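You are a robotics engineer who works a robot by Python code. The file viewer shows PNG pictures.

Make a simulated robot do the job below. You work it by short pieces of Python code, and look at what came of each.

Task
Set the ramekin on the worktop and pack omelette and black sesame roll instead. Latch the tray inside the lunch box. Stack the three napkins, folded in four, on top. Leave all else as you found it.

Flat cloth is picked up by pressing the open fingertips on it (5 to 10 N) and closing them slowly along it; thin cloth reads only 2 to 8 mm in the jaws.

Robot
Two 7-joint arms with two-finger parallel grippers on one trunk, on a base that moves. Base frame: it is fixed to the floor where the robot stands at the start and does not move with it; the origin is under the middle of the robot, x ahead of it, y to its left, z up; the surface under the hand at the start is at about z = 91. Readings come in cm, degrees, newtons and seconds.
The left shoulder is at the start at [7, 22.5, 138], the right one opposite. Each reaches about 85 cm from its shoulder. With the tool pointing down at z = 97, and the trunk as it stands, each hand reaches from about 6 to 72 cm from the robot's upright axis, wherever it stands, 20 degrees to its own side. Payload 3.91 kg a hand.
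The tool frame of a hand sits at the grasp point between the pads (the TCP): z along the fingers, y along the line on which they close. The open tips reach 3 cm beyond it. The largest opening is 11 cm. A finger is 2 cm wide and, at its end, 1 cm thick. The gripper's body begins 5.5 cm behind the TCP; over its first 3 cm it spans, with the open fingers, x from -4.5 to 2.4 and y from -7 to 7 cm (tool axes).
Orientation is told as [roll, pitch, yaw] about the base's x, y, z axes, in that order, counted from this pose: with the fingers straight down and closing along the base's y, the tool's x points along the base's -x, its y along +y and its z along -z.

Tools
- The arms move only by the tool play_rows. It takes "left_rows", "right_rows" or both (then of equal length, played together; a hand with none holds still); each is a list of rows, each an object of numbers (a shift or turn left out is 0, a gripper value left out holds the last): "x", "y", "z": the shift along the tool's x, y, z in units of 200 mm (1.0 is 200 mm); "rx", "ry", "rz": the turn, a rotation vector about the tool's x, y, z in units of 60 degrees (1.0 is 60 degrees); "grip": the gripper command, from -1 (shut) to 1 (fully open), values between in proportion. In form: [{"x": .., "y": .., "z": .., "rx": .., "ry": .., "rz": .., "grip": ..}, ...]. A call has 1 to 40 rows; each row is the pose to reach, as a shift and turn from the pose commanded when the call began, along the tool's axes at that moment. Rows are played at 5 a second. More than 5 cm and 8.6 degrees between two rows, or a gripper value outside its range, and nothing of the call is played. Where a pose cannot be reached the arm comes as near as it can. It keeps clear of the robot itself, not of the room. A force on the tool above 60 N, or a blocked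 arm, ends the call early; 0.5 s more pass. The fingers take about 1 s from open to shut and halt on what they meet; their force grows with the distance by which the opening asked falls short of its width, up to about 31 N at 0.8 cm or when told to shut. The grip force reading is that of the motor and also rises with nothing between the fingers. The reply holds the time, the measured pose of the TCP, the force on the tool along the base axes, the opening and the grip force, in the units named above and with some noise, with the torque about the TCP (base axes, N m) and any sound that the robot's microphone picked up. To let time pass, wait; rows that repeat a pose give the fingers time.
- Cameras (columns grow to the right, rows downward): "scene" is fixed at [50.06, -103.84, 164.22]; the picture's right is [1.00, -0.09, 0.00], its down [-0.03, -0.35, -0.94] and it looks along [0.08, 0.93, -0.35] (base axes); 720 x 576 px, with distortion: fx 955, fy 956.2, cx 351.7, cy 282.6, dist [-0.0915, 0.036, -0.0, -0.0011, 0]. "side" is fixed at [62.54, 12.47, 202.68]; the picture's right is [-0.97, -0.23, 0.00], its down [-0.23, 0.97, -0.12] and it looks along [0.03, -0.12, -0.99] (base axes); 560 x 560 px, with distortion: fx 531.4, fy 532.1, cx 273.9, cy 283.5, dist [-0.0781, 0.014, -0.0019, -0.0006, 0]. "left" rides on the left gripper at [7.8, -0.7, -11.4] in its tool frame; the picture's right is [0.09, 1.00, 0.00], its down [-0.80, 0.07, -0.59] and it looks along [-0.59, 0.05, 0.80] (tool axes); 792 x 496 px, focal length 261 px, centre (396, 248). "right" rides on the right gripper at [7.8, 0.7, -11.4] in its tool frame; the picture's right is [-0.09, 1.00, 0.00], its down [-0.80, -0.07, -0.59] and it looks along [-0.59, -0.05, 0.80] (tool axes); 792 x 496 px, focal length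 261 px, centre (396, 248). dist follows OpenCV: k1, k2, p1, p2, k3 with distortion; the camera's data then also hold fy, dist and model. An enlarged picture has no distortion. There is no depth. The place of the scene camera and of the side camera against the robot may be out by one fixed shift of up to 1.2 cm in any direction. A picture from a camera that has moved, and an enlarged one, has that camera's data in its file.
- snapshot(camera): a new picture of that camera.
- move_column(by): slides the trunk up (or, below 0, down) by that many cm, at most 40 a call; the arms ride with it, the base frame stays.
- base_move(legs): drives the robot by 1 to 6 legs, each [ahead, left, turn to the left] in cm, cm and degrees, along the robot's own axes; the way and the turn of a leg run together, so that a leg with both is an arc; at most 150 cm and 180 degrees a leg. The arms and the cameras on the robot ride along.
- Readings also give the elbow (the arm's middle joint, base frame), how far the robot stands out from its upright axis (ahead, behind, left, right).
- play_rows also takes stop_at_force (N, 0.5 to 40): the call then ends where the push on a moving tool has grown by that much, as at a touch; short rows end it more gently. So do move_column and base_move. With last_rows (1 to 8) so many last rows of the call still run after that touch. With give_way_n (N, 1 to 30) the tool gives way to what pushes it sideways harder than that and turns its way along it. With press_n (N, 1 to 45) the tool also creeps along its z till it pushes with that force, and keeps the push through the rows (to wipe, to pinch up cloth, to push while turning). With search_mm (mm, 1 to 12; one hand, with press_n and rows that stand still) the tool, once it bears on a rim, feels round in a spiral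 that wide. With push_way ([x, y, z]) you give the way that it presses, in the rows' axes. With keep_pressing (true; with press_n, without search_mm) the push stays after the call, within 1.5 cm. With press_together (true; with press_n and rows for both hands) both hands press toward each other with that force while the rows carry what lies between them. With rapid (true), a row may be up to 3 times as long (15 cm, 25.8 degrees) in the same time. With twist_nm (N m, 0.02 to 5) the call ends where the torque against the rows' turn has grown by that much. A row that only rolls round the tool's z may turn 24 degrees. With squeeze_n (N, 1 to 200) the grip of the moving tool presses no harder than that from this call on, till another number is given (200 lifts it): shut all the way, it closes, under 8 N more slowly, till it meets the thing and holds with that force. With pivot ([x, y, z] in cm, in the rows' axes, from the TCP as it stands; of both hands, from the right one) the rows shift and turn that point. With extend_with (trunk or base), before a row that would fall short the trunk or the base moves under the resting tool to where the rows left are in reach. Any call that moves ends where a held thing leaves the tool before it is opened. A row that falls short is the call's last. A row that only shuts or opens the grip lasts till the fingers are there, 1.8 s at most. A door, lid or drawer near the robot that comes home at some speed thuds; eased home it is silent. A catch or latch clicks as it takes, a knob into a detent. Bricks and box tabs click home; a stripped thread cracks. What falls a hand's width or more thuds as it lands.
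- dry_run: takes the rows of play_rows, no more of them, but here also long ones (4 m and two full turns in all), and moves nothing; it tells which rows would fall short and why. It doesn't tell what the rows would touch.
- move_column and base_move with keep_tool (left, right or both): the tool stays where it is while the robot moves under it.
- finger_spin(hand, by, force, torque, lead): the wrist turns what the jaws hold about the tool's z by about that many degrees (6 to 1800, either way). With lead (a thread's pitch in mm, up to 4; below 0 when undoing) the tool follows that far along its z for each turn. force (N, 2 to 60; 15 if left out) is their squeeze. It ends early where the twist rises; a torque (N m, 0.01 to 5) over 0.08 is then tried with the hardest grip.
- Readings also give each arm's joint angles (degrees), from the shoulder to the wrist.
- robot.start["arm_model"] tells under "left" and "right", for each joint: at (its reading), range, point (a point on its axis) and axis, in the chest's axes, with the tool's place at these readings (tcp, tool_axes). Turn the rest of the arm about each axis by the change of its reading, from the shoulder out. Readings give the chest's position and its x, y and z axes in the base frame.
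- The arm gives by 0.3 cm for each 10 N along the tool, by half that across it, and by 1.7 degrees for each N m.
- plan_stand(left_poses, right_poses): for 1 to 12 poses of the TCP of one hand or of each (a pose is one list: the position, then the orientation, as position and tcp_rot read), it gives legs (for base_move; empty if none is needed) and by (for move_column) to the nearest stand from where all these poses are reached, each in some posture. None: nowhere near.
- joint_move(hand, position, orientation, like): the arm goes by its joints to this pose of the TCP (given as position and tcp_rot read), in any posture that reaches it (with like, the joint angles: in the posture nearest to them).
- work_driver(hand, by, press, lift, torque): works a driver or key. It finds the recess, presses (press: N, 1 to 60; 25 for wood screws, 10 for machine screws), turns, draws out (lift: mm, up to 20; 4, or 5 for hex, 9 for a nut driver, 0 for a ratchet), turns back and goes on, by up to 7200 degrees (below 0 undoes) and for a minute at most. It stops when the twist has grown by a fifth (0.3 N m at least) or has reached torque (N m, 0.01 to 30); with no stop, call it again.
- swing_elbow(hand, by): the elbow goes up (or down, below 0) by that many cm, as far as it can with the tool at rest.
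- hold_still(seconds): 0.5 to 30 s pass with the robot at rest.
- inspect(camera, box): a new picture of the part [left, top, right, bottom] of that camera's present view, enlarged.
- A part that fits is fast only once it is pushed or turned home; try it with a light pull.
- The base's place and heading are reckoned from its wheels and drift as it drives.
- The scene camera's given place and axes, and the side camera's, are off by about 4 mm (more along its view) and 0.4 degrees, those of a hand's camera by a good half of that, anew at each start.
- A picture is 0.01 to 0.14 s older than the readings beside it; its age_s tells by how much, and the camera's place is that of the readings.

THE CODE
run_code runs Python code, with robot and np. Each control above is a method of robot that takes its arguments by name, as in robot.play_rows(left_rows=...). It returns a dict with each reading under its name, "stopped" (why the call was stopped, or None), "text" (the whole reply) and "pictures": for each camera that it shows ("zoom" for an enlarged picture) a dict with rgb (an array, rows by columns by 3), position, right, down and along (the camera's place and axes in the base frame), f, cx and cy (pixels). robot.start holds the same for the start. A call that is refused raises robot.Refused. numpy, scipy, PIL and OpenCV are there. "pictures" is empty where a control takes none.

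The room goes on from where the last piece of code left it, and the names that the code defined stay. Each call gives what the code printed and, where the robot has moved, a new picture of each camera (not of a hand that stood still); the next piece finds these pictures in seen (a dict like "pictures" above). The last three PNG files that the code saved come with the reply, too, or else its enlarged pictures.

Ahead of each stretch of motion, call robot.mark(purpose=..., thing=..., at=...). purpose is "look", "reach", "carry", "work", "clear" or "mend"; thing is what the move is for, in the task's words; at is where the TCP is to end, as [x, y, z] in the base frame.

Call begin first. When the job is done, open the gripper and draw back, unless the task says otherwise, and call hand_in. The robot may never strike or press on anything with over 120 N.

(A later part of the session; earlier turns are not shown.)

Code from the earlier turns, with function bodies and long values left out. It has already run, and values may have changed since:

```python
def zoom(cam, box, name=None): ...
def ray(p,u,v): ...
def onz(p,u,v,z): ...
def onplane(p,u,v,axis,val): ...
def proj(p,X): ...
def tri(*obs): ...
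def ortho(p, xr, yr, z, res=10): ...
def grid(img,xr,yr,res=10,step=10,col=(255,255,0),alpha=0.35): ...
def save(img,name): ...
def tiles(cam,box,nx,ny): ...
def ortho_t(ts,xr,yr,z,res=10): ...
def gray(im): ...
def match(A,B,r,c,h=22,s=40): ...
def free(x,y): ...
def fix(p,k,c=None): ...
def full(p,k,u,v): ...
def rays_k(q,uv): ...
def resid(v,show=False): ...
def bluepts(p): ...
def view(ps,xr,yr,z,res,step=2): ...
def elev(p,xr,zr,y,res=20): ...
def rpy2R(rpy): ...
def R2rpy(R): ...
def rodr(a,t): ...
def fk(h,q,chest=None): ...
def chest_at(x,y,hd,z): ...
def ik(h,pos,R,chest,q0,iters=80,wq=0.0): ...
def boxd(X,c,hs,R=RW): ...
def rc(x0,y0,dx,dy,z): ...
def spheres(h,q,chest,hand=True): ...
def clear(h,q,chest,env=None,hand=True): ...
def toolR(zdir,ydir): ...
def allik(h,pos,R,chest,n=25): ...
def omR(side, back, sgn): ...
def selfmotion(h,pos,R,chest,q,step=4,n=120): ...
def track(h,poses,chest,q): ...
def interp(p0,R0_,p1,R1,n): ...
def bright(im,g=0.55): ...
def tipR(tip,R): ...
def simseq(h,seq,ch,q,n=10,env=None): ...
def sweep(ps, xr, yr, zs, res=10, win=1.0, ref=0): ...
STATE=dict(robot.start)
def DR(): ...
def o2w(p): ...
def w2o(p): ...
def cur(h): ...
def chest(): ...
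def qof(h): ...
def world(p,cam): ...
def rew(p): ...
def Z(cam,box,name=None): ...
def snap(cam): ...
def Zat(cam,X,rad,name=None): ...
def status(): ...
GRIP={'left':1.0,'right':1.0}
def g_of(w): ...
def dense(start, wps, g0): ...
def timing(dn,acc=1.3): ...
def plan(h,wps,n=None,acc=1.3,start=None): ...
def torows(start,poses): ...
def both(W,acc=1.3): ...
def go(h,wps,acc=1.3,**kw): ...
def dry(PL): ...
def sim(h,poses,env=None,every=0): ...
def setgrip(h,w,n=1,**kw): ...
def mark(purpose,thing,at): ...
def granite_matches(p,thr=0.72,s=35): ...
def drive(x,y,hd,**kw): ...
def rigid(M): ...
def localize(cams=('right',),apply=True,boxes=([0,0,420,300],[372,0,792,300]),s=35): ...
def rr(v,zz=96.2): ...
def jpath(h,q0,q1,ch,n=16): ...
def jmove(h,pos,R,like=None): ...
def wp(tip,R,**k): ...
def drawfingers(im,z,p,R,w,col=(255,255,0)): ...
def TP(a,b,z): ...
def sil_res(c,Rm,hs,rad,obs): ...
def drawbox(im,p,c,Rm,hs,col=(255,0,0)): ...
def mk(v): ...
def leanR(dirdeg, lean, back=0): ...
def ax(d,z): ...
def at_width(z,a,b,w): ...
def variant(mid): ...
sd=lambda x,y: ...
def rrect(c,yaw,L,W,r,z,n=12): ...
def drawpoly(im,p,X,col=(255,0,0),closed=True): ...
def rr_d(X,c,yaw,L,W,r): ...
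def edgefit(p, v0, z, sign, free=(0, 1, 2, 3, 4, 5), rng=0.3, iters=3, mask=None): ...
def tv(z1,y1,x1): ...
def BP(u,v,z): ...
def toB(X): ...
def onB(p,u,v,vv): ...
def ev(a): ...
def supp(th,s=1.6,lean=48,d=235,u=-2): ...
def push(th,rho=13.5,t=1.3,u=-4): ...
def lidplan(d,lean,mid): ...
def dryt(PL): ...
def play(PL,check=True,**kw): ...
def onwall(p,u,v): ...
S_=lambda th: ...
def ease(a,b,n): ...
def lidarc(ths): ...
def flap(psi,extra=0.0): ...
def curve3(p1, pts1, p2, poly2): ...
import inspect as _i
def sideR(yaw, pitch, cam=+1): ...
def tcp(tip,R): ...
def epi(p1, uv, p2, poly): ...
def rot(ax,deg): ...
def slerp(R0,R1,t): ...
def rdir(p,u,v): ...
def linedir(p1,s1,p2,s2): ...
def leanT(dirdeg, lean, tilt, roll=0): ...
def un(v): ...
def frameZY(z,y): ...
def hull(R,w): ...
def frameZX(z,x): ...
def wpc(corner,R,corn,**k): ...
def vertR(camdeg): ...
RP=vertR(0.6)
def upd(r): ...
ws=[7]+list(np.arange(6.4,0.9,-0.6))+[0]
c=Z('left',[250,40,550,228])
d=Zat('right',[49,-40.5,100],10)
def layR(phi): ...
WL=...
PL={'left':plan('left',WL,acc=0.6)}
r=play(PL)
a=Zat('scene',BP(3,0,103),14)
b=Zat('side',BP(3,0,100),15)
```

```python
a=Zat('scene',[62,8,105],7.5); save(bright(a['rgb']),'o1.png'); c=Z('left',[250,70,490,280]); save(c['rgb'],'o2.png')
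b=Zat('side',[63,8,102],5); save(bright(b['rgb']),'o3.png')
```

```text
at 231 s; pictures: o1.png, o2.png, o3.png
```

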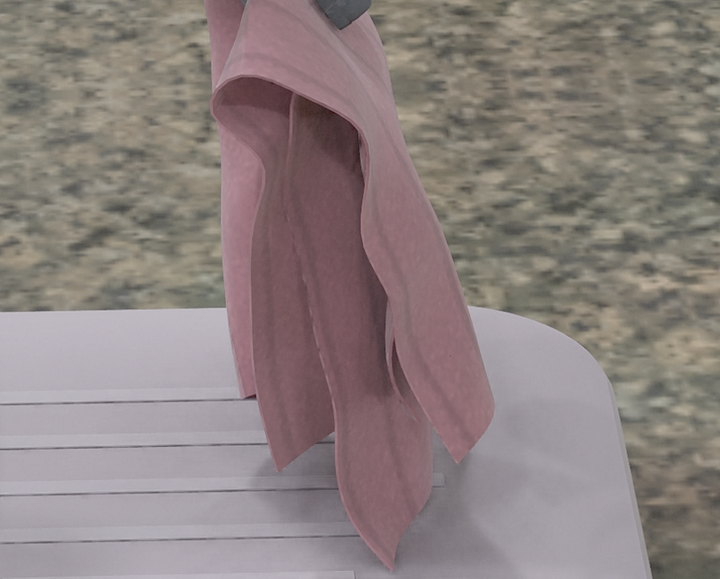

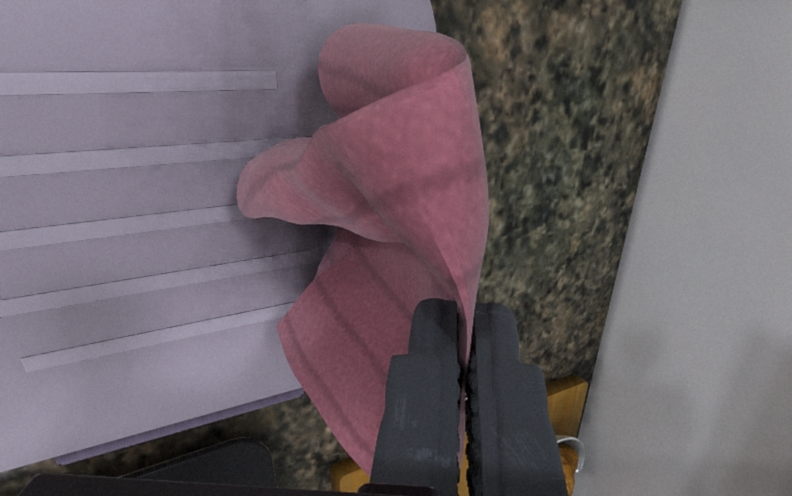

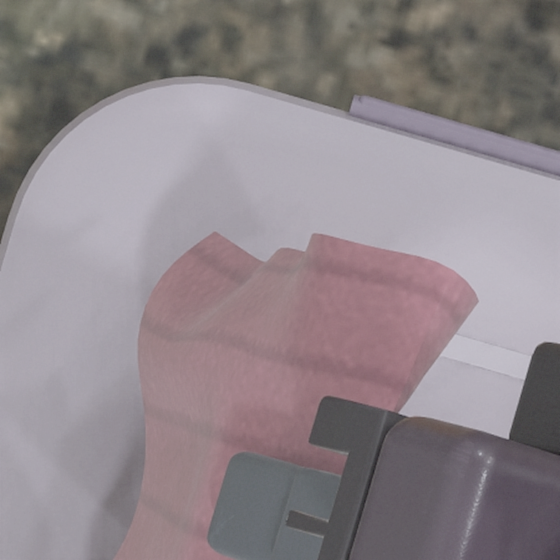

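```python
path=[(7.2,108.7,36,1.2,1),(6.4,106.8,37,1.2,1),(2.5,103.4,45,1.3,2),(-1.5,100.5,55,1.2,2),(-4.3,98.6,62,0.9,0)]
WL=[wp(BP(u,0,z),layR(ph),w=0,v=v,r=r_) for u,z,ph,v,r_ in path]
PL={'left':plan('left',WL,acc=0.6)}
sim('left',PL['left']); print(hull(layR(62),1.2))
r=play(PL); status()
a=Zat('scene',BP(0,0,99),12); b=Zat('side',BP(0,0,98),12); save(a['rgb'],'o1.png'); save(b['rgb'],'o2.png')
```

```text
sim left 18 rows; end q [  73.   85. -128.   83.   27.    2.    4.] maxerr 0.02 clear (1.8, 'box', 'body', 15)
{'tip': array([-0.7,  1. , -1.4]), 'fing': array([-3.6,  1.2, -0.4]), 'body': array([-11. ,  -3.9,  -2.2]), 'cam': array([-12.9,  11.1,   4.5])}
left pos [50.47 13.41 99.98] rpy [ 61.7  -0.3 -92.8] w 0.27 ff 6.4 F [1.8, 1.9, 4.7] q [70, 85, -124, 83, 26, 2, 4] elb [ 10.  12. 136.]
right pos [ 42.54 -60.78 106.25] rpy [ 40.9 -10.5   1.3] w 2.27 ff 0.0 F [2.3, -0.2, 0.3] q [99, 66, -124, 107, -32, 24, 127] elb [ 15. -90. 139.]
base [-3.27, -39.93, -3.1] chest z 138.08 t 235.0 stopped None
at 235 s; pictures: scene, left, side, o1.png, o2.png
```

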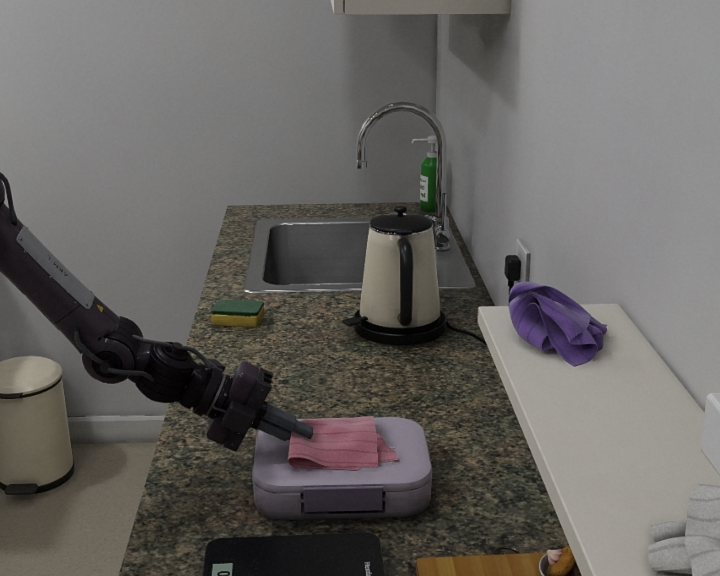

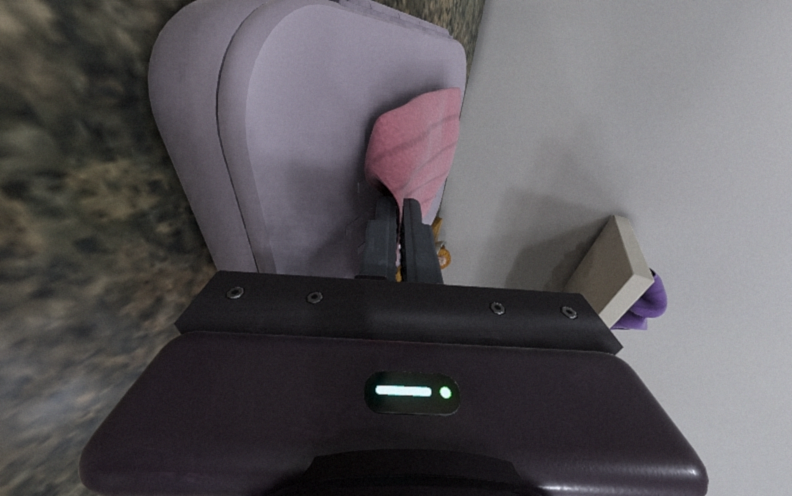

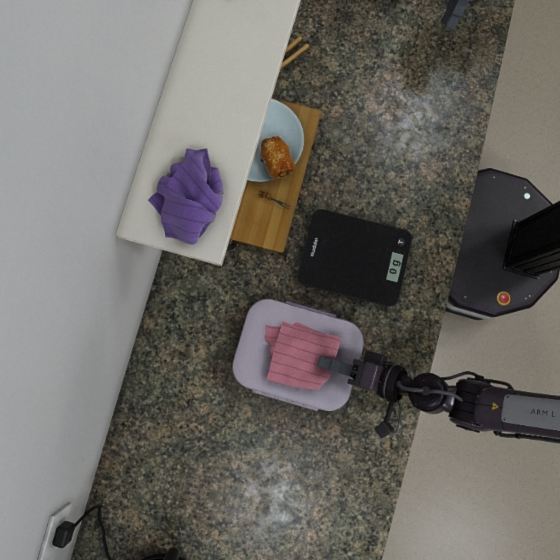

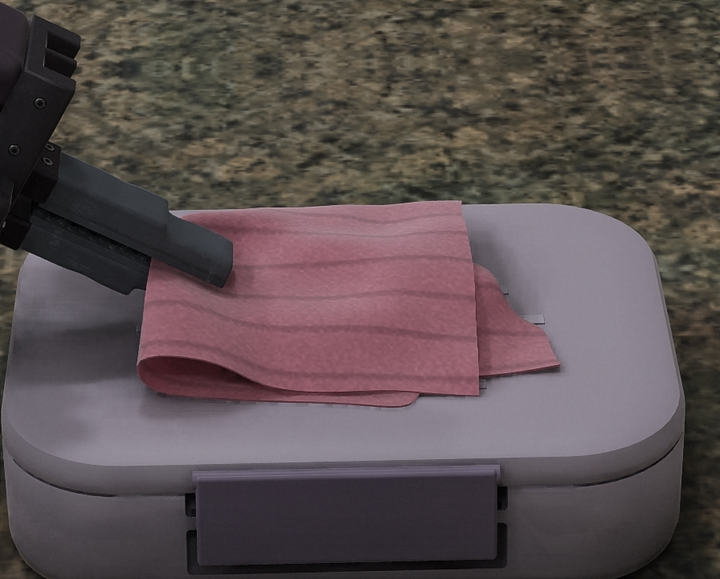

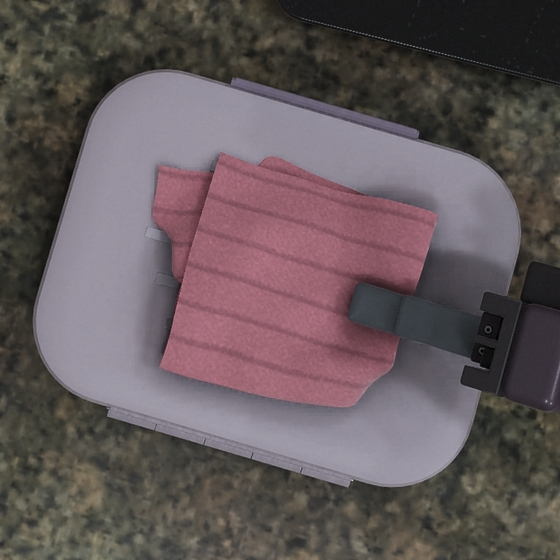

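```python
a=Zat('scene',BP(1.5,-4,97.3),8); b=Zat('side',BP(2,-2,97.3),7); save(a['rgb'],'o1.png'); save(b['rgb'],'o2.png')
```

```text
at 235 s; pictures: o1.png, o2.png
```

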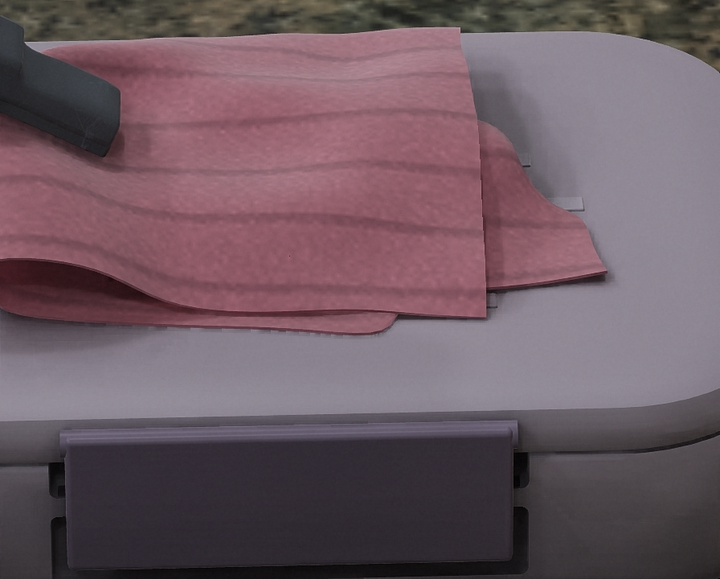

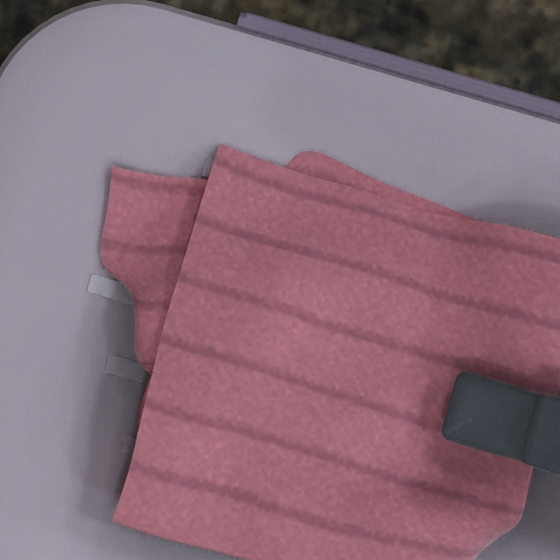

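```python
mark('mend','pink napkin',BP(6,0,112))
path=[(-1.5,101,45,1.3,2),(3,105.5,15,1.5,2),(6,110,0,1.3,0)]
WL=[wp(BP(u,0,z),layR(ph),w=0,v=v,r=r_) for u,z,ph,v,r_ in path]
PL={'left':plan('left',WL,acc=0.6)}
sim('left',PL['left'])
r=play(PL); status()
a=Zat('scene',BP(6,-5,105),8.5); save(bright(a['rgb']),'o1.png'); c=Z('left',[250,50,530,240]); save(c['rgb'],'o2.png')
```

```text
sim left 15 rows; end q [  87.   22. -147.    2.  -73.   64.   -9.] maxerr 6.14 clear (2.1, 'box', 'body', 0)
left pos [ 63.68  12.81 113.06] rpy [  0.1   0.  -93. ] w 0.27 ff 7.3 F [-0.9, 1.4, 0.4] q [80, 32, 5, 7, -18, -88, -104] elb [ 31.  -3. 136.]
right pos [ 42.54 -60.82 106.23] rpy [ 41.  -10.5   1.3] w 2.27 ff 0.1 F [0.2, 0.5, 0.0] q [99, 66, -124, 107, -32, 24, 127] elb [ 15. -90. 139.]
base [-3.27, -39.93, -3.1] chest z 138.06 t 241.2 stopped None
at 242 s; pictures: scene, left, side, o1.png, o2.png
```

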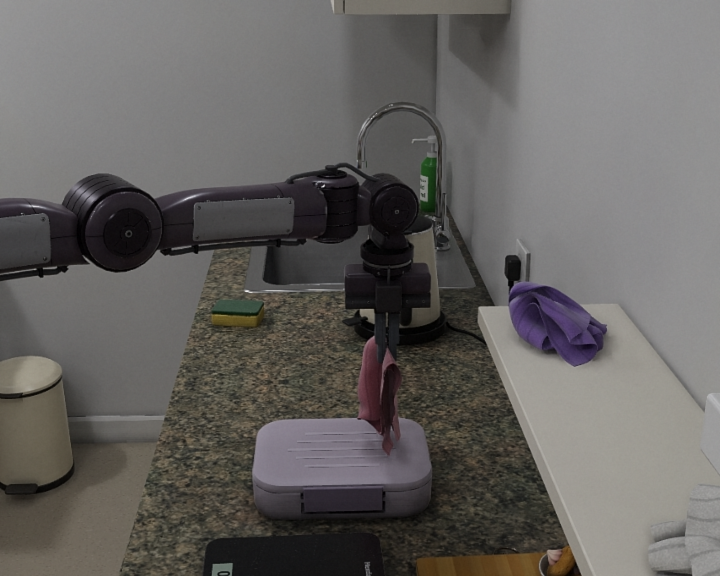

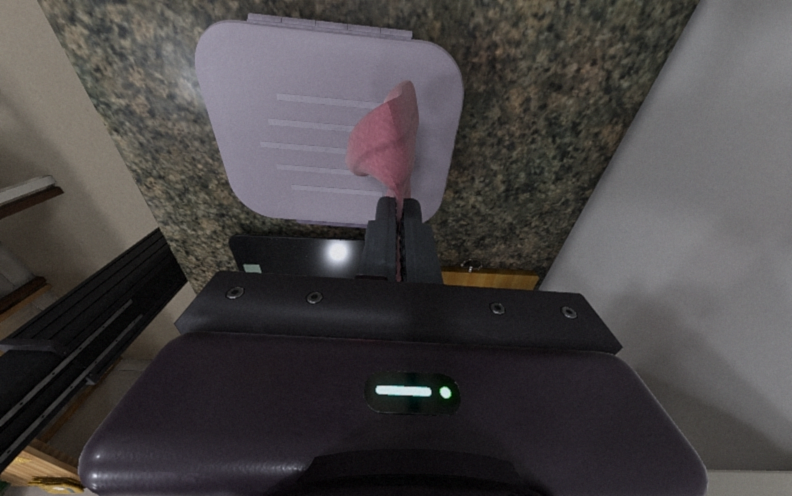

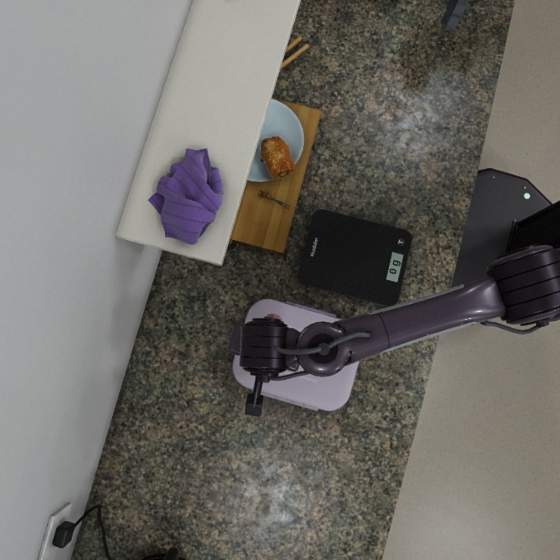

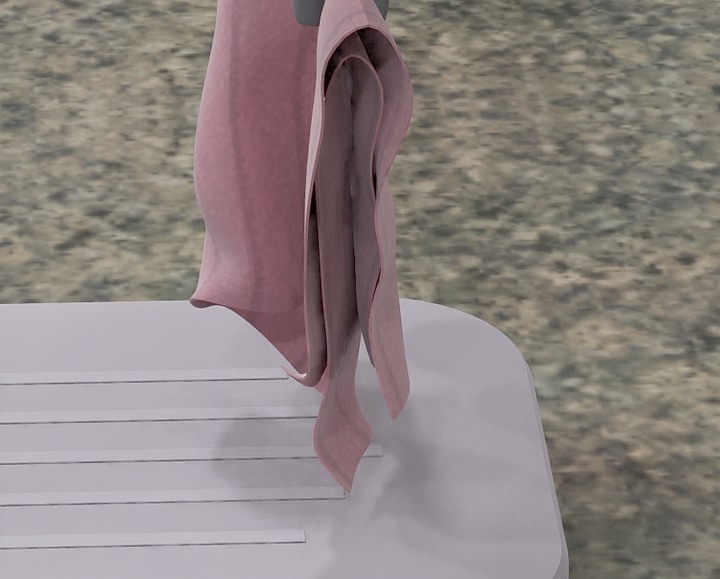

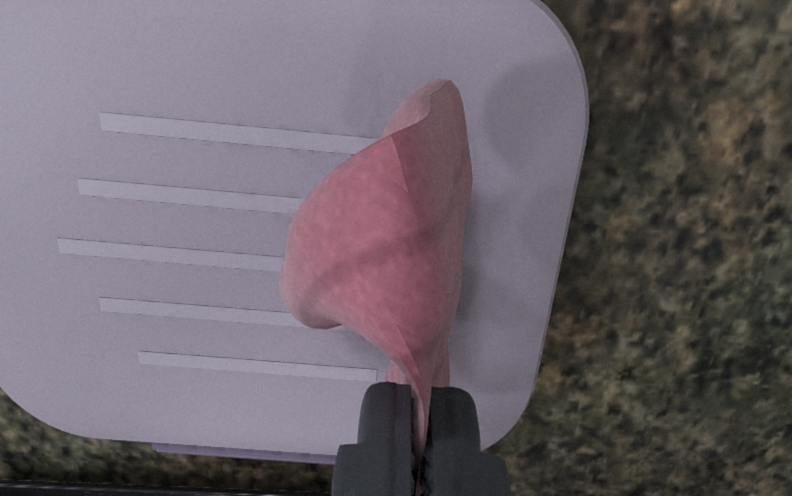

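```python
a1=Zat('scene',BP(6,-5,101.5),4.2); save(bright(a1['rgb']),'o1.png')
a2=Zat('scene',BP(6,-5,109.5),4.2); save(bright(a2['rgb']),'o2.png')
d=snap('right'); u=proj(d,BP(6,0,105)); print(u)
d=Zat('right',BP(6,0,105),10); save(bright(d['rgb']),'o3.png')
```

```text
[[608.5  177.85]]
at 242 s; pictures: o1.png, o2.png, o3.png
```

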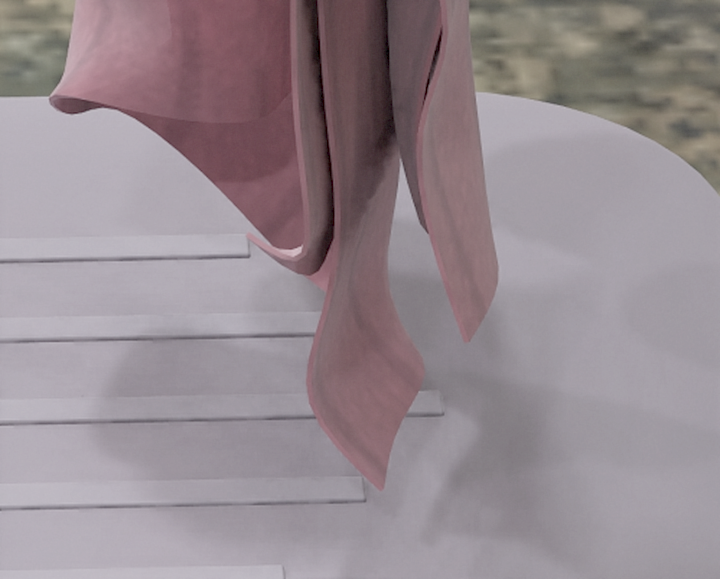

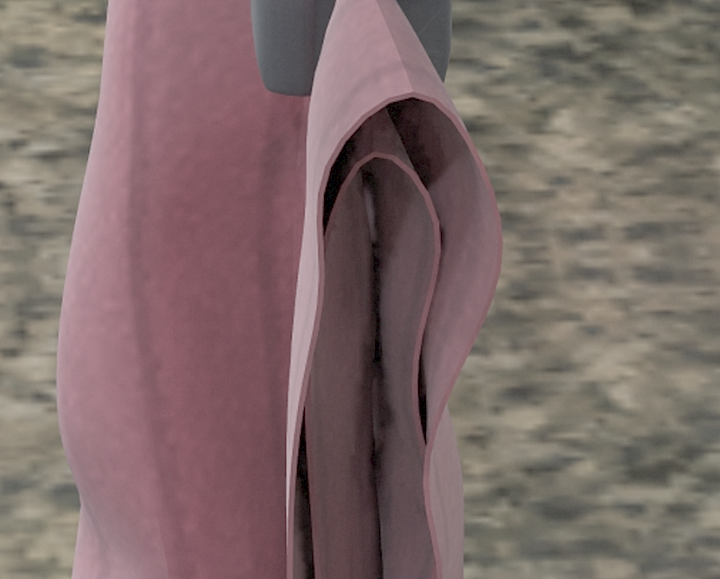

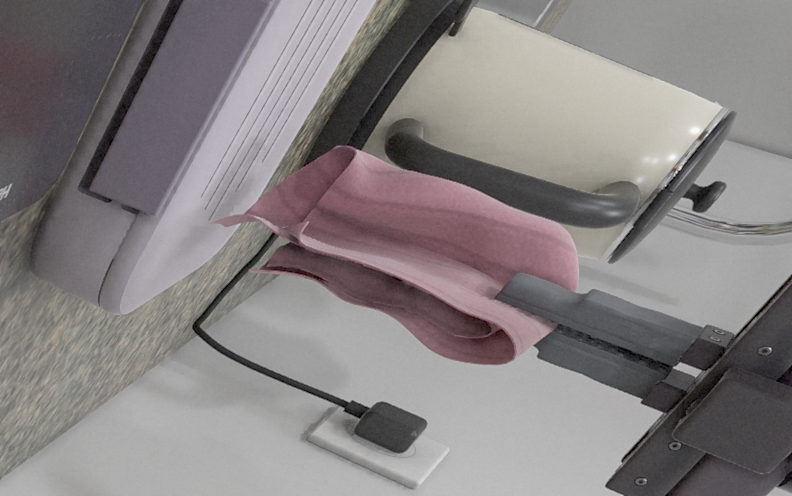

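```python
print('inner-left',tri((a1,383,490),(d,217,225)),'outer-right',tri((a1,468,343),(d,250,270)))
print(STATE["left joints allow a turn about the tool's z of"])
mark('carry','pink napkin',cur('left')[0])
r=drive(-2.2,-27,-2.2,keep_tool='left'); 
localize(('right',)); status()
```

```text
inner-left (array([63.65,  8.46, 98.05]), array([0.1, 0.1])) outer-right (array([ 64.67,   7.4 , 100.77]), array([0.04, 0.04]))
[60.0, -280.0]
drive [ 0.19 13.05  0.  ] None time: 245.4 | chest axes: [[0.9988, -0.049, -0.0048], [0.049, 0.9988, -0.0005], [0.0048, 0.0002, 1.0]]
right 192 55 rot 0.23 shift [0.28 0.71] at [58. 25.] rms 0.095 scale 1.0025
D [0.41 0.4  0.64]
left pos [ 63.98  12.77 113.02] rpy [  0.1   0.3 -92.9] w 0.27 ff 7.1 F [0.9, 1.5, -0.1] q [80, 26, -1, 9, -82, -85, -34] elb [ 33.   7. 135.]
right pos [ 44.07 -47.4  106.23] rpy [ 41.  -10.5   1.9] w 2.27 ff 0.1 F [0.9, -0.4, -0.7] q [99, 66, -124, 107, -32, 24, 127] elb [ 17. -77. 139.]
base [-2.55, -27.41, -2.7] chest z 137.97 t 245.4 stopped None
at 246 s; pictures: scene, right, left, side
```

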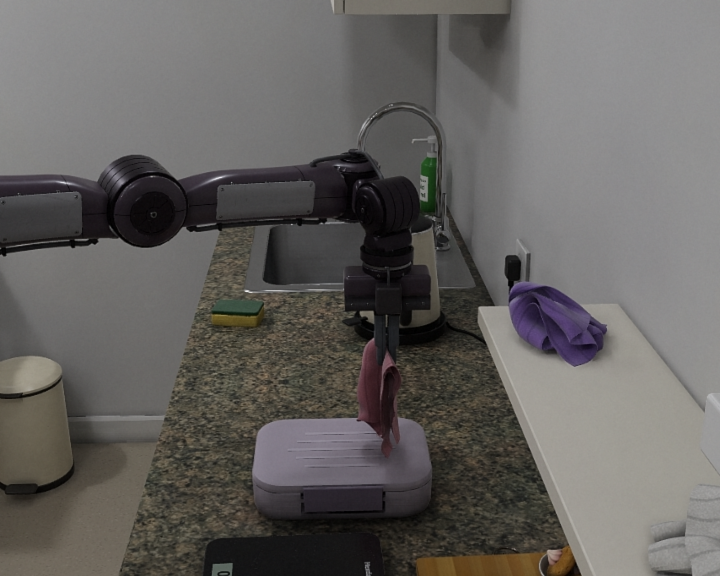

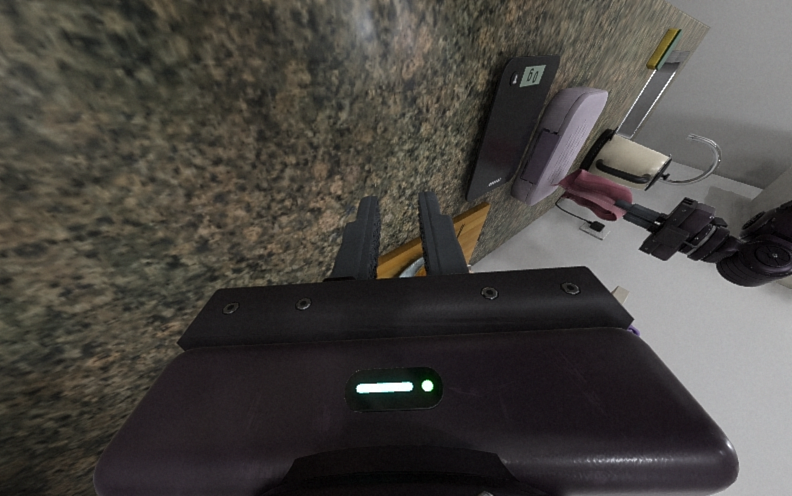

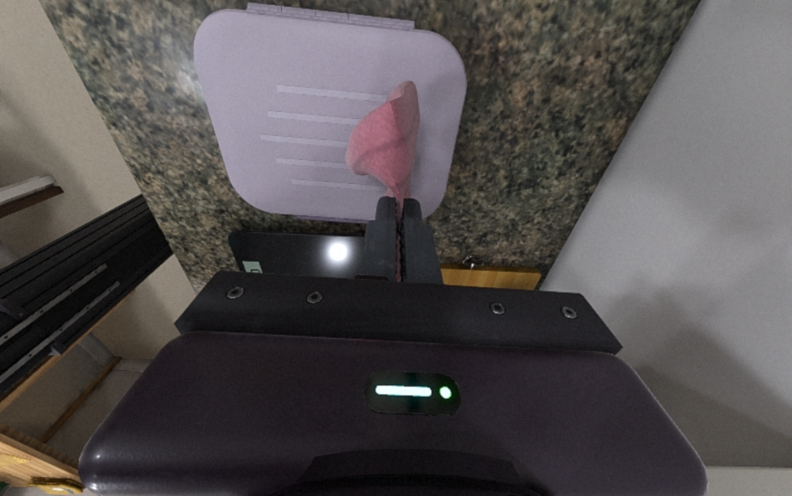

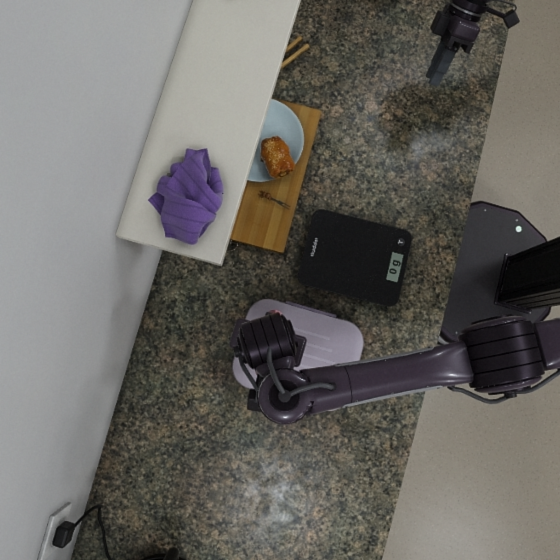

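```python
localize(('left',)); status()
def layR2(phi,cam=90): 
    return rot([0,0,1],-3)@rot([0,1,0],-phi)@vertR(cam)
assert np.allclose(layR2(30),layR(30),atol=1e-6)
path=[(7,108,29,1.3,1),(4,106,32,1.3,1.5),(1,103.5,38,1.3,2),(-2,100.7,49,1.2,2),(-4.3,98.6,60,0.9,0)]
for sgn in (1,-1):
    WL=[wp(BP(7,0,110.6),layR2(10,90+sgn*60),w=0,v=2,a=7,r=0.5),wp(BP(8.3,0,110.6),layR2(20,90+sgn*120),w=0,v=2,a=7,r=0.5),wp(BP(9.5,0,109.5),layR2(26,270),w=0,v=2,a=7)]
    WL+=[wp(BP(u,0,z),layR2(ph,270),w=0,v=v,r=r_) for u,z,ph,v,r_ in path]
    PL={'left':plan('left',WL,acc=0.6)}
    print(sgn,len(PL['left'])); sim('left',PL['left'],every=6)
```

```text
left 85 85 rot -0.14 shift [-0.27 -0.47] at [63.  8.] rms 0.019 scale 1.0007
D [0.13 0.09 0.5 ]
left pos [ 63.72  12.3  113.02] rpy [  0.1   0.3 -93. ] w 0.27 ff 7.1 F [0.9, 1.5, -0.1] q [80, 26, -1, 9, -82, -85, -34] elb [ 33.   7. 135.]
right pos [ 43.66 -47.82 106.23] rpy [ 41.  -10.5   1.8] w 2.27 ff 0.1 F [0.9, -0.4, -0.7] q [99, 66, -124, 107, -32, 24, 127] elb [ 17. -78. 139.]
base [-2.55, -27.41, -2.7] chest z 137.97 t 245.4 stopped None
1 44
0 [ 63.7  12.3 113. ] [ 80.  26.  -1.   9. -83. -85. -32.] 0.0 (7.9, 'shelf', 'body')
6 [ 63.9  12.6 113.4] [  65.   18.   34.   33.  -84. -109.   -0.] 0.0 (9.4, 'shelf', 'box')
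12 [ 64.2  12.7 113.5] [  57.   14.   37.   51.  -75. -106.   28.] 0.0 (9.8, 'shelf', 'box')
18 [ 64.7  12.7 113.4] [ 49.  11.  34.  64. -60. -98.  55.] 0.0 (7.7, 'shelf', 'body')
24 [ 65.4  12.6 112.6] [ 44.   9.  32.  71. -41. -93.  79.] 0.0 (8.0, 'shelf', 'body')
30 [ 61.1  12.9 109.4] [ 32.   2.  39.  86. -37. -88.  88.] 0.0 (12.8, 'shelf', 'body')
36 [ 55.3  13.2 104.6] [ 22.  -9.  53.  98. -46. -74.  82.] 0.0 (7.1, 'box', 'body')
42 [ 51.   13.4 100.5] [ 17. -17.  69.  99. -60. -51.  77.] 0.0 (2.2, 'box', 'body')
sim left 44 rows; end q [ 17. -17.  70.  98. -62. -49.  77.] maxerr 0.02 clear (2.2, 'box', 'body', 42)
-1 44
0 [ 63.7  12.3 113. ] [ 79.  26.  -1.  10. -83. -84. -36.] 0.0 (7.4, 'shelf', 'body')
6 [ 63.9  12.6 113.4] [  64.   18.   33.   36.  -84. -110.  -80.] 0.0 (6.2, 'shelf', 'body')
12 [ 64.2  12.7 113.5] [  59.   16.   35.   46.  -84. -105. -123.] 0.0 (8.6, 'shelf', 'body')
18 [ 64.8  12.7 113.4] [  54.   17.   32.   53.  -84.  -95. -163.] 0.0 (8.1, 'shelf', 'cam')
24 [ 65.4  12.6 112.6] [  61.   46.  -34.   58.  -80.  -35. -172.] 0.0 (9.5, 'shelf', 'cam')
30 [ 61.1  12.9 109.4] [  79.   68.  -85.   83.  -53.  -10. -170.] 0.0 (12.8, 'shelf', 'body')
36 [ 55.3  13.2 104.6] [  76.   82. -100.  101.  -24.  -16. -172.] 0.0 (7.1, 'box', 'body')
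42 [ 51.   13.4 100.5] [  96.   80. -147.  101.   18.  -19. -172.] 2.4 (1.2, 'box', 'body')
sim left 44 rows; end q [  93.   79. -147.  100.   23.  -18. -172.] maxerr 2.69 clear (0.9, 'box', 'body', 43)
at 246 s; pictures: none, as the robot has not moved
```

```python
PLs={}
for sgn in (1,-1):
    WL=[wp(BP(7,0,110.6),layR2(10,90+sgn*60),w=0,v=2,a=8,r=0.5),wp(BP(8.3,0,110.6),layR2(20,90+sgn*120),w=0,v=2,a=8,r=0.5),wp(BP(9.5,0,109.5),layR2(26,270),w=0,v=2,a=8)]
    WL+=[wp(BP(u,0,z),layR2(ph,270),w=0,v=v,r=r_) for u,z,ph,v,r_ in path]
    PLs[sgn]={'left':plan('left',WL,acc=0.7)}
    print(sgn,len(PLs[sgn]['left']))
    try: print(dryt(PLs[sgn]))
    except Exception as e: print('ERR',e)
```

```text
1 40
left hand would fall short: row 36, 37, 38, 39, 40 (row 36: joint 3, 7 at its end (1 is at the shoulder); short by 0.5 cm and 1.0 degrees; another posture of the arm reaches the last pose; with extend_with the robot looks for a place from which the rows are in reach)
-1 40
left hand would fall short: row 19, 20, 21, 22, 23, 24, 25, 26, 27, 28, 29, 30, 31, 32, 33, 34, 35, 36, 37, 38, 39, 40 (row 19: joint 5, 7 at its end (1 is at the shoulder); short by 0.2 cm and 8.0 degrees; another posture of the arm reaches the last pose; with extend_with the robot looks for a place from which the rows are in reach)
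at 246 s; pictures: scene, side
```

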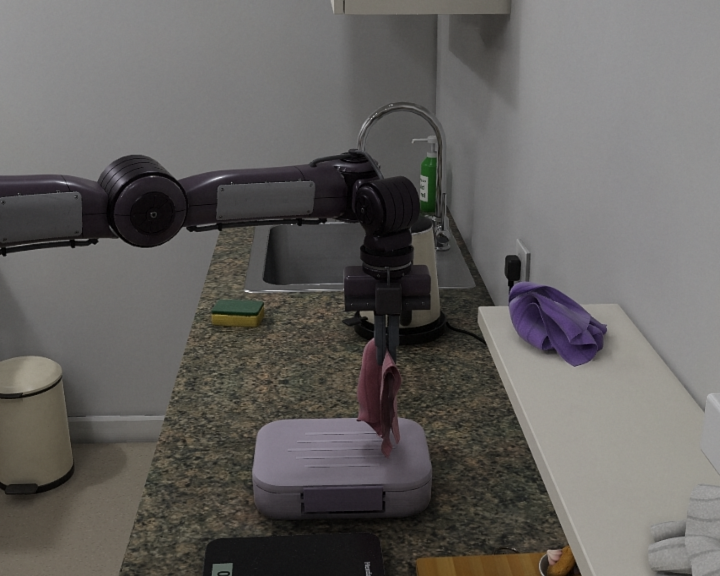

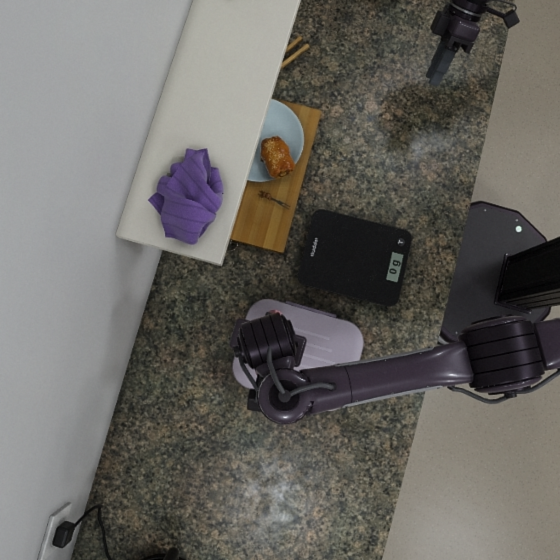

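```python
path=[(7,108,28,268,1.3,1),(4,106,31,267,1.3,1.5),(1,103.5,37,265,1.3,2),(-2,100.7,46,262,1.2,2),(-4.3,98.5,54,259,0.9,0)]
WL=[wp(BP(7,0,110.6),layR2(10,150),w=0,v=2,a=8,r=0.5),wp(BP(8.3,0,110.6),layR2(20,210),w=0,v=2,a=8,r=0.5),wp(BP(9.5,0,109.5),layR2(26,268),w=0,v=2,a=8)]
WL+=[wp(BP(u,0,z),layR2(ph,cm),w=0,v=v,r=r_) for u,z,ph,cm,v,r_ in path]
PL={'left':plan('left',WL,acc=0.7)}; print(len(PL['left']),hull(layR2(54,259),1.2))
t=dryt(PL); print(t)
if t.startswith('every'):
    mark('carry','pink napkin',PL['left'][-1][0])
    r=play(PL); status()
    a=Zat('scene',BP(0,0,99),12); b=Zat('side',BP(0,0,98),12); save(a['rgb'],'o1.png'); save(b['rgb'],'o2.png')
```

```text
40 {'tip': array([-1.1, -0.6, -1.4]), 'fing': array([-3.8, -0.4, -0.1]), 'body': array([-11.2,  -0.4,  -0.9]), 'cam': array([-14.4,  -9. ,   4.7])}
left hand would fall short: row 32, 33, 34, 35, 36, 37, 38, 39, 40 (row 32: the arm would meet the robot's body; short by 0.3 cm and 1.0 degrees; another posture of the arm reaches the last pose; with extend_with the robot looks for a place from which the rows are in reach)
at 246 s; pictures: scene, side
```

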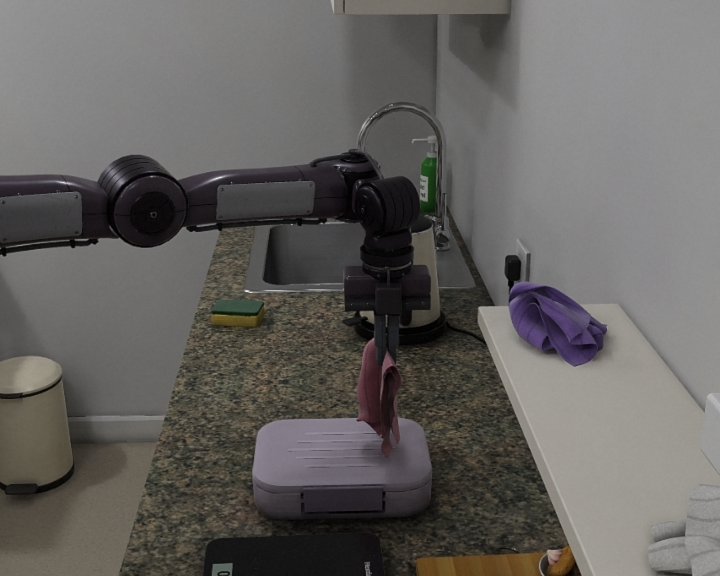

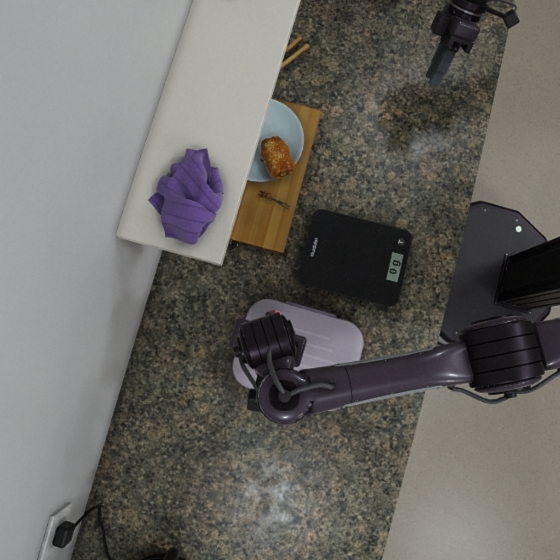

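```python
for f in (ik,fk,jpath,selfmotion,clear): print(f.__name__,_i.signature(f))
import dis
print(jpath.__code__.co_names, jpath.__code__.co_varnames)
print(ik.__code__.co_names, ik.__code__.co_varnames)
print(fk('left',qof('left')))
```

```text
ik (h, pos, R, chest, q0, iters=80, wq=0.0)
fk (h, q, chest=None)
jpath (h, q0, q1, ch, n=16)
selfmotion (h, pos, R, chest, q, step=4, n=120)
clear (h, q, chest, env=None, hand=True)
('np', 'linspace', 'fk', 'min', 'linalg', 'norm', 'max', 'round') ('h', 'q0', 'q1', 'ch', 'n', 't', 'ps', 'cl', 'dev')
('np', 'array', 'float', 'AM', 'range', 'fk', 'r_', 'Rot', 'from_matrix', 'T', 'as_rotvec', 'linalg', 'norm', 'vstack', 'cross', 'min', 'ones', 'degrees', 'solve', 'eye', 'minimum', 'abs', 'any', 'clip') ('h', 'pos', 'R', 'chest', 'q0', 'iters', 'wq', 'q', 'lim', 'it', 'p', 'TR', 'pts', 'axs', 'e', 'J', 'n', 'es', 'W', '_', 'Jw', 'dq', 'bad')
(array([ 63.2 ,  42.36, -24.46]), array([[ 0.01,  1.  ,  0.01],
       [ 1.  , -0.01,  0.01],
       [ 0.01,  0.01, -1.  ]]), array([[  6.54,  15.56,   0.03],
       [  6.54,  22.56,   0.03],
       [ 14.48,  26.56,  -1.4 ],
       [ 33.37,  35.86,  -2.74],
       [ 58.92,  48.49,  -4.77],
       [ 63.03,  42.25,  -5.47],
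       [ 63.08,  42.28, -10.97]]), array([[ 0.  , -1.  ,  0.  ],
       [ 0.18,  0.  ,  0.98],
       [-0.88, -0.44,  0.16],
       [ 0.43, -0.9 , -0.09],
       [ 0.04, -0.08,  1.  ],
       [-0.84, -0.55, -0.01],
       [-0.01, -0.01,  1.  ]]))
at 246 s; pictures: none, as the robot has not moved
```

```python
ch=chest(); q0=np.array(qof('left'),float)
def trace(h,q0,q1,n=9):
    for t in np.linspace(0,1,n):
        q=q0+(q1-q0)*t; p,R,_=fk(h,q,ch)[:3]; tip=p+3*R[:,2]
        print(round(t,2),tip.round(1),'z',R[:,2].round(2),'cam',round(np.degrees(np.arctan2(R[1,0],R[0,0]))),clear(h,q,ch))
for cam,q7 in ((262,160),):
    Rt=layR2(26,cam); pt=tcp(BP(9.5,0,110.3),Rt)
    out=ik('left',pt,Rt,ch,np.array([100,50,-120,55,-55,8,q7],float)); print(out)
    q1=np.array(out[0] if isinstance(out,tuple) else out)
    trace('left',q0,q1)
    # follow-through from there
    q=q1.copy()
    for u,z,ph,cm,v,r_ in path:
        Rk=layR2(ph,min(cm,262)); o=ik('left',tcp(BP(u,0,z),Rk),Rk,ch,q); q=np.array(o[0]); print(q.round(),o[1:])
```

```text
(array([ 75.95,  53.54, -66.84,  61.64, -69.62, -14.43, 172.  ]), np.float64(0.002628819196386235))
0.0 [ 63.4  12.4 110.2] z [ 0.    0.01 -1.  ] cam 87 (7.8, 'shelf', 'body')
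0.12 [ 65.4  15.9 112.3] z [ 0.12  0.06 -0.99] cam 115 (10.5, 'shelf', 'box')
0.25 [ 67.3  18.5 114.5] z [ 0.23  0.12 -0.97] cam 139 (12.0, 'shelf', 'box')
0.38 [ 68.9  19.9 116.3] z [ 0.33  0.16 -0.93] cam 161 (11.7, 'shelf', 'body')
0.5 [ 70.1  20.1 117.5] z [ 0.41  0.17 -0.9 ] cam -178 (10.6, 'shelf', 'body')
0.62 [ 70.8  19.3 117.6] z [ 0.46  0.16 -0.87] cam -155 (9.9, 'shelf', 'body')
0.75 [ 70.6  17.5 116.4] z [ 0.49  0.12 -0.86] cam -134 (9.2, 'shelf', 'body')
0.88 [ 69.5  15.2 113.9] z [ 0.48  0.06 -0.87] cam -116 (8.5, 'shelf', 'body')
1.0 [ 67.   12.6 110.3] z [ 0.44 -0.02 -0.9 ] cam -100 (8.6, 'shelf', 'body')
[ 63.  59. -55.  72. -67. -19. 172.] (np.float64(0.011759320090829358),)
[ 47.  64. -43.  83. -62. -21. 172.] (np.float64(0.013558369603326608),)
[ 28.  72. -35.  94. -46. -20. 172.] (np.float64(0.0002463672888800675),)
[  8.  81. -35. 102. -18. -18. 170.] (np.float64(0.0007722392239259577),)
[ -2.  84. -39. 104.   5. -17. 162.] (np.float64(0.00022905753381200216),)
at 246 s; pictures: none, as the robot has not moved
```

```python
Rt=layR2(28,264); pt=tcp(BP(9.5,0,110.0),Rt)
q1=ik('left',pt,Rt,ch,np.array([60,52,-42,62,-76,-30,160],float))[0]; print(q1.round())
mark('carry','pink napkin',pt)
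r=jmove('left',pt,Rt,like=[float(x) for x in q1]); status()
path=[(7,108,30,264,1.3,1),(4,106,33,264,1.3,1.5),(1,103.5,39,264,1.3,2),(-2,100.7,49,265,1.2,2),(-4.3,98.5,58,267,0.9,0)]
WL=[wp(BP(u,0,z),layR2(ph,cm),w=0,v=v,r=r_) for u,z,ph,cm,v,r_ in path]
PL={'left':plan('left',WL,acc=0.7)}; sim('left',PL['left']); print(dryt(PL))
a=Zat('scene',BP(8,0,104),9); save(bright(a['rgb']),'o1.png')
```

```text
[ 60.  50. -39.  62. -74. -29. 165.]
Traceback (most recent call last):
  File "code153", line 4, in <module>
    r=jmove('left',pt,Rt,like=[float(x) for x in q1]); status()
  File "code33", line 4, in jmove
    r=upd(robot.joint_move(hand=h,position=[float(x) for x in w2o(pos)],orientation=[float(x) for x in R2rpy(DR().T@R)],**kw)); LAST['r']=r
          ~~~~~~~~~~~~~~~~^^^^^^^^^^^^^^^^^^^^^^^^^^^^^^^^^^^^^^^^^^^^^^^^^^^^^^^^^^^^^^^^^^^^^^^^^^^^^^^^^^^^^^^^^^^^^^^^^^^
Refused: it found no way there; nothing moved
at 246 s; pictures: scene, side
```

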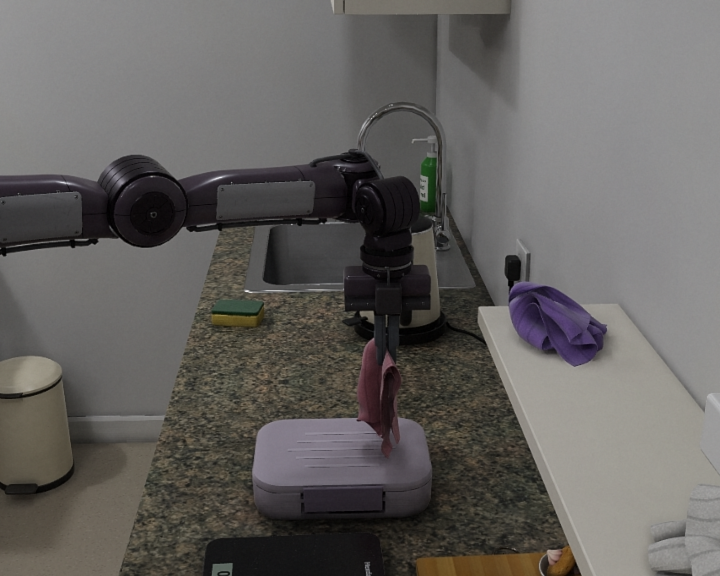

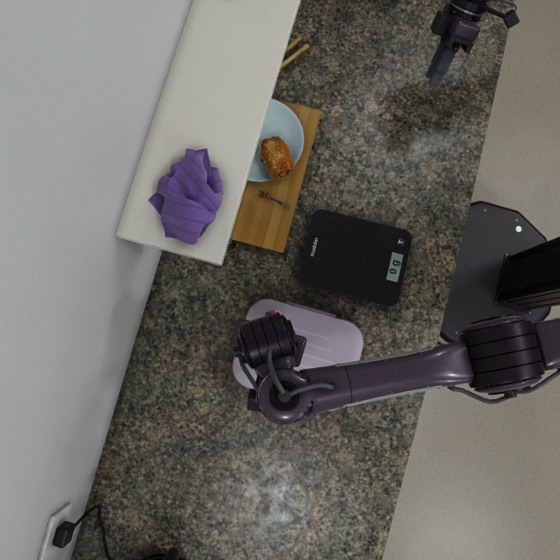

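```python
res={}
for c0,c1,ph1,uf in [(270,259,58,-4.3),(270,262,52,-4.3),(270,255,58,-4.3),(270,265,48,-4.0),(272,260,60,-4.3),(270,270,45,-4.0)]:
    path=[(7,108,29,1.3,1),(4,106,32,1.3,1.5),(1,103.5,38,1.3,2),(-2,100.7,min(49,ph1-4),1.2,2),(uf,98.6,ph1,0.9,0)]
    cms=[c0,c0,c0+(c1-c0)*0.3,c0+(c1-c0)*0.7,c1]
    WL=[wp(BP(7,0,110.6),layR2(10,150),w=0,v=2,a=8,r=0.5),wp(BP(8.3,0,110.6),layR2(20,210),w=0,v=2,a=8,r=0.5),wp(BP(9.5,0,109.5),layR2(26,c0),w=0,v=2,a=8)]
    WL+=[wp(BP(u,0,z),layR2(ph,cm),w=0,v=v,r=r_) for (u,z,ph,v,r_),cm in zip(path,cms)]
    PL={'left':plan('left',WL,acc=0.7)}
    res[(c0,c1,ph1)]=PL
    print(c0,c1,ph1,len(PL['left']),dryt(PL)[:150])
```

```text
270 259 58 40 every row is in reach
270 262 52 40 every row is in reach
270 255 58 40 every row is in reach
270 265 48 39 every row is in reach
272 260 60 40 every row is in reach
270 270 45 39 every row is in reach
at 246 s; pictures: scene, side
```

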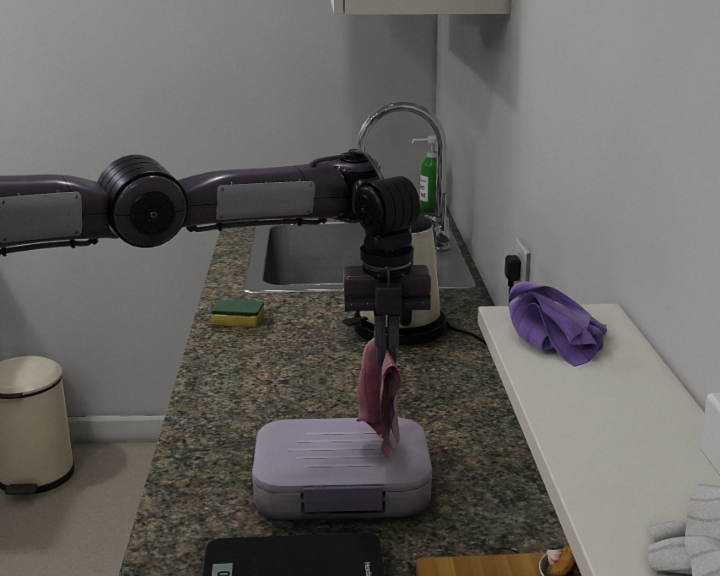

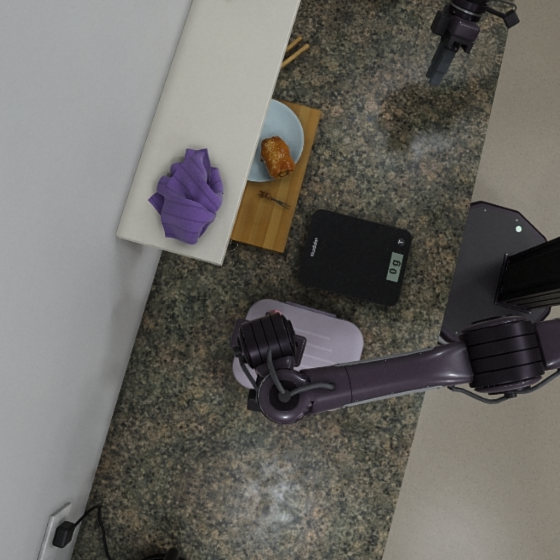

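```python
WL=[wp(BP(7,0,110.6),layR2(10,150),w=0,v=2,a=8,r=0.5),wp(BP(8.3,0,110.6),layR2(20,210),w=0,v=2,a=8,r=0.5),wp(BP(9.5,0,109.7),layR2(26,268),w=0,v=2,a=8)]
r=play({'left':plan('left',WL,acc=0.7)}); status()
path=[(7,108,29,267,1.3,1),(4,106,32,267,1.3,1.5),(1,103.5,38,265,1.3,2),(-2,100.7,47,263,1.2,2),(-4.3,98.5,54,262,0.9,0)]
WL=[wp(BP(u,0,z),layR2(ph,cm),w=0,v=v,r=r_) for u,z,ph,cm,v,r_ in path]
PL={'left':plan('left',WL,acc=0.7)}; sim('left',PL['left']); print(dryt(PL))
a=Zat('scene',BP(8,0,104),9); save(bright(a['rgb']),'o1.png')
```

```text
left pos [ 65.47  12.58 112.42] rpy [-26.   -0.9  85.2] w 0.27 ff 7.2 F [1.0, 0.2, 1.6] q [52, 5, 21, 62, 72, -85, -6] elb [ 31.  -3. 121.]
right pos [ 43.63 -47.92 106.22] rpy [ 41.  -10.5   1.8] w 2.27 ff 0.1 F [0.8, 1.3, 1.1] q [99, 66, -124, 107, -32, 24, 127] elb [ 16. -78. 139.]
base [-2.55, -27.42, -2.7] chest z 137.94 t 254.6 stopped None
sim left 17 rows; end q [ 31. -23.  82. 100. -55. -65.  51.] maxerr 0.09 clear (2.7, 'box', 'body', 16)
every row is in reach
at 255 s; pictures: scene, left, side, o1.png
```

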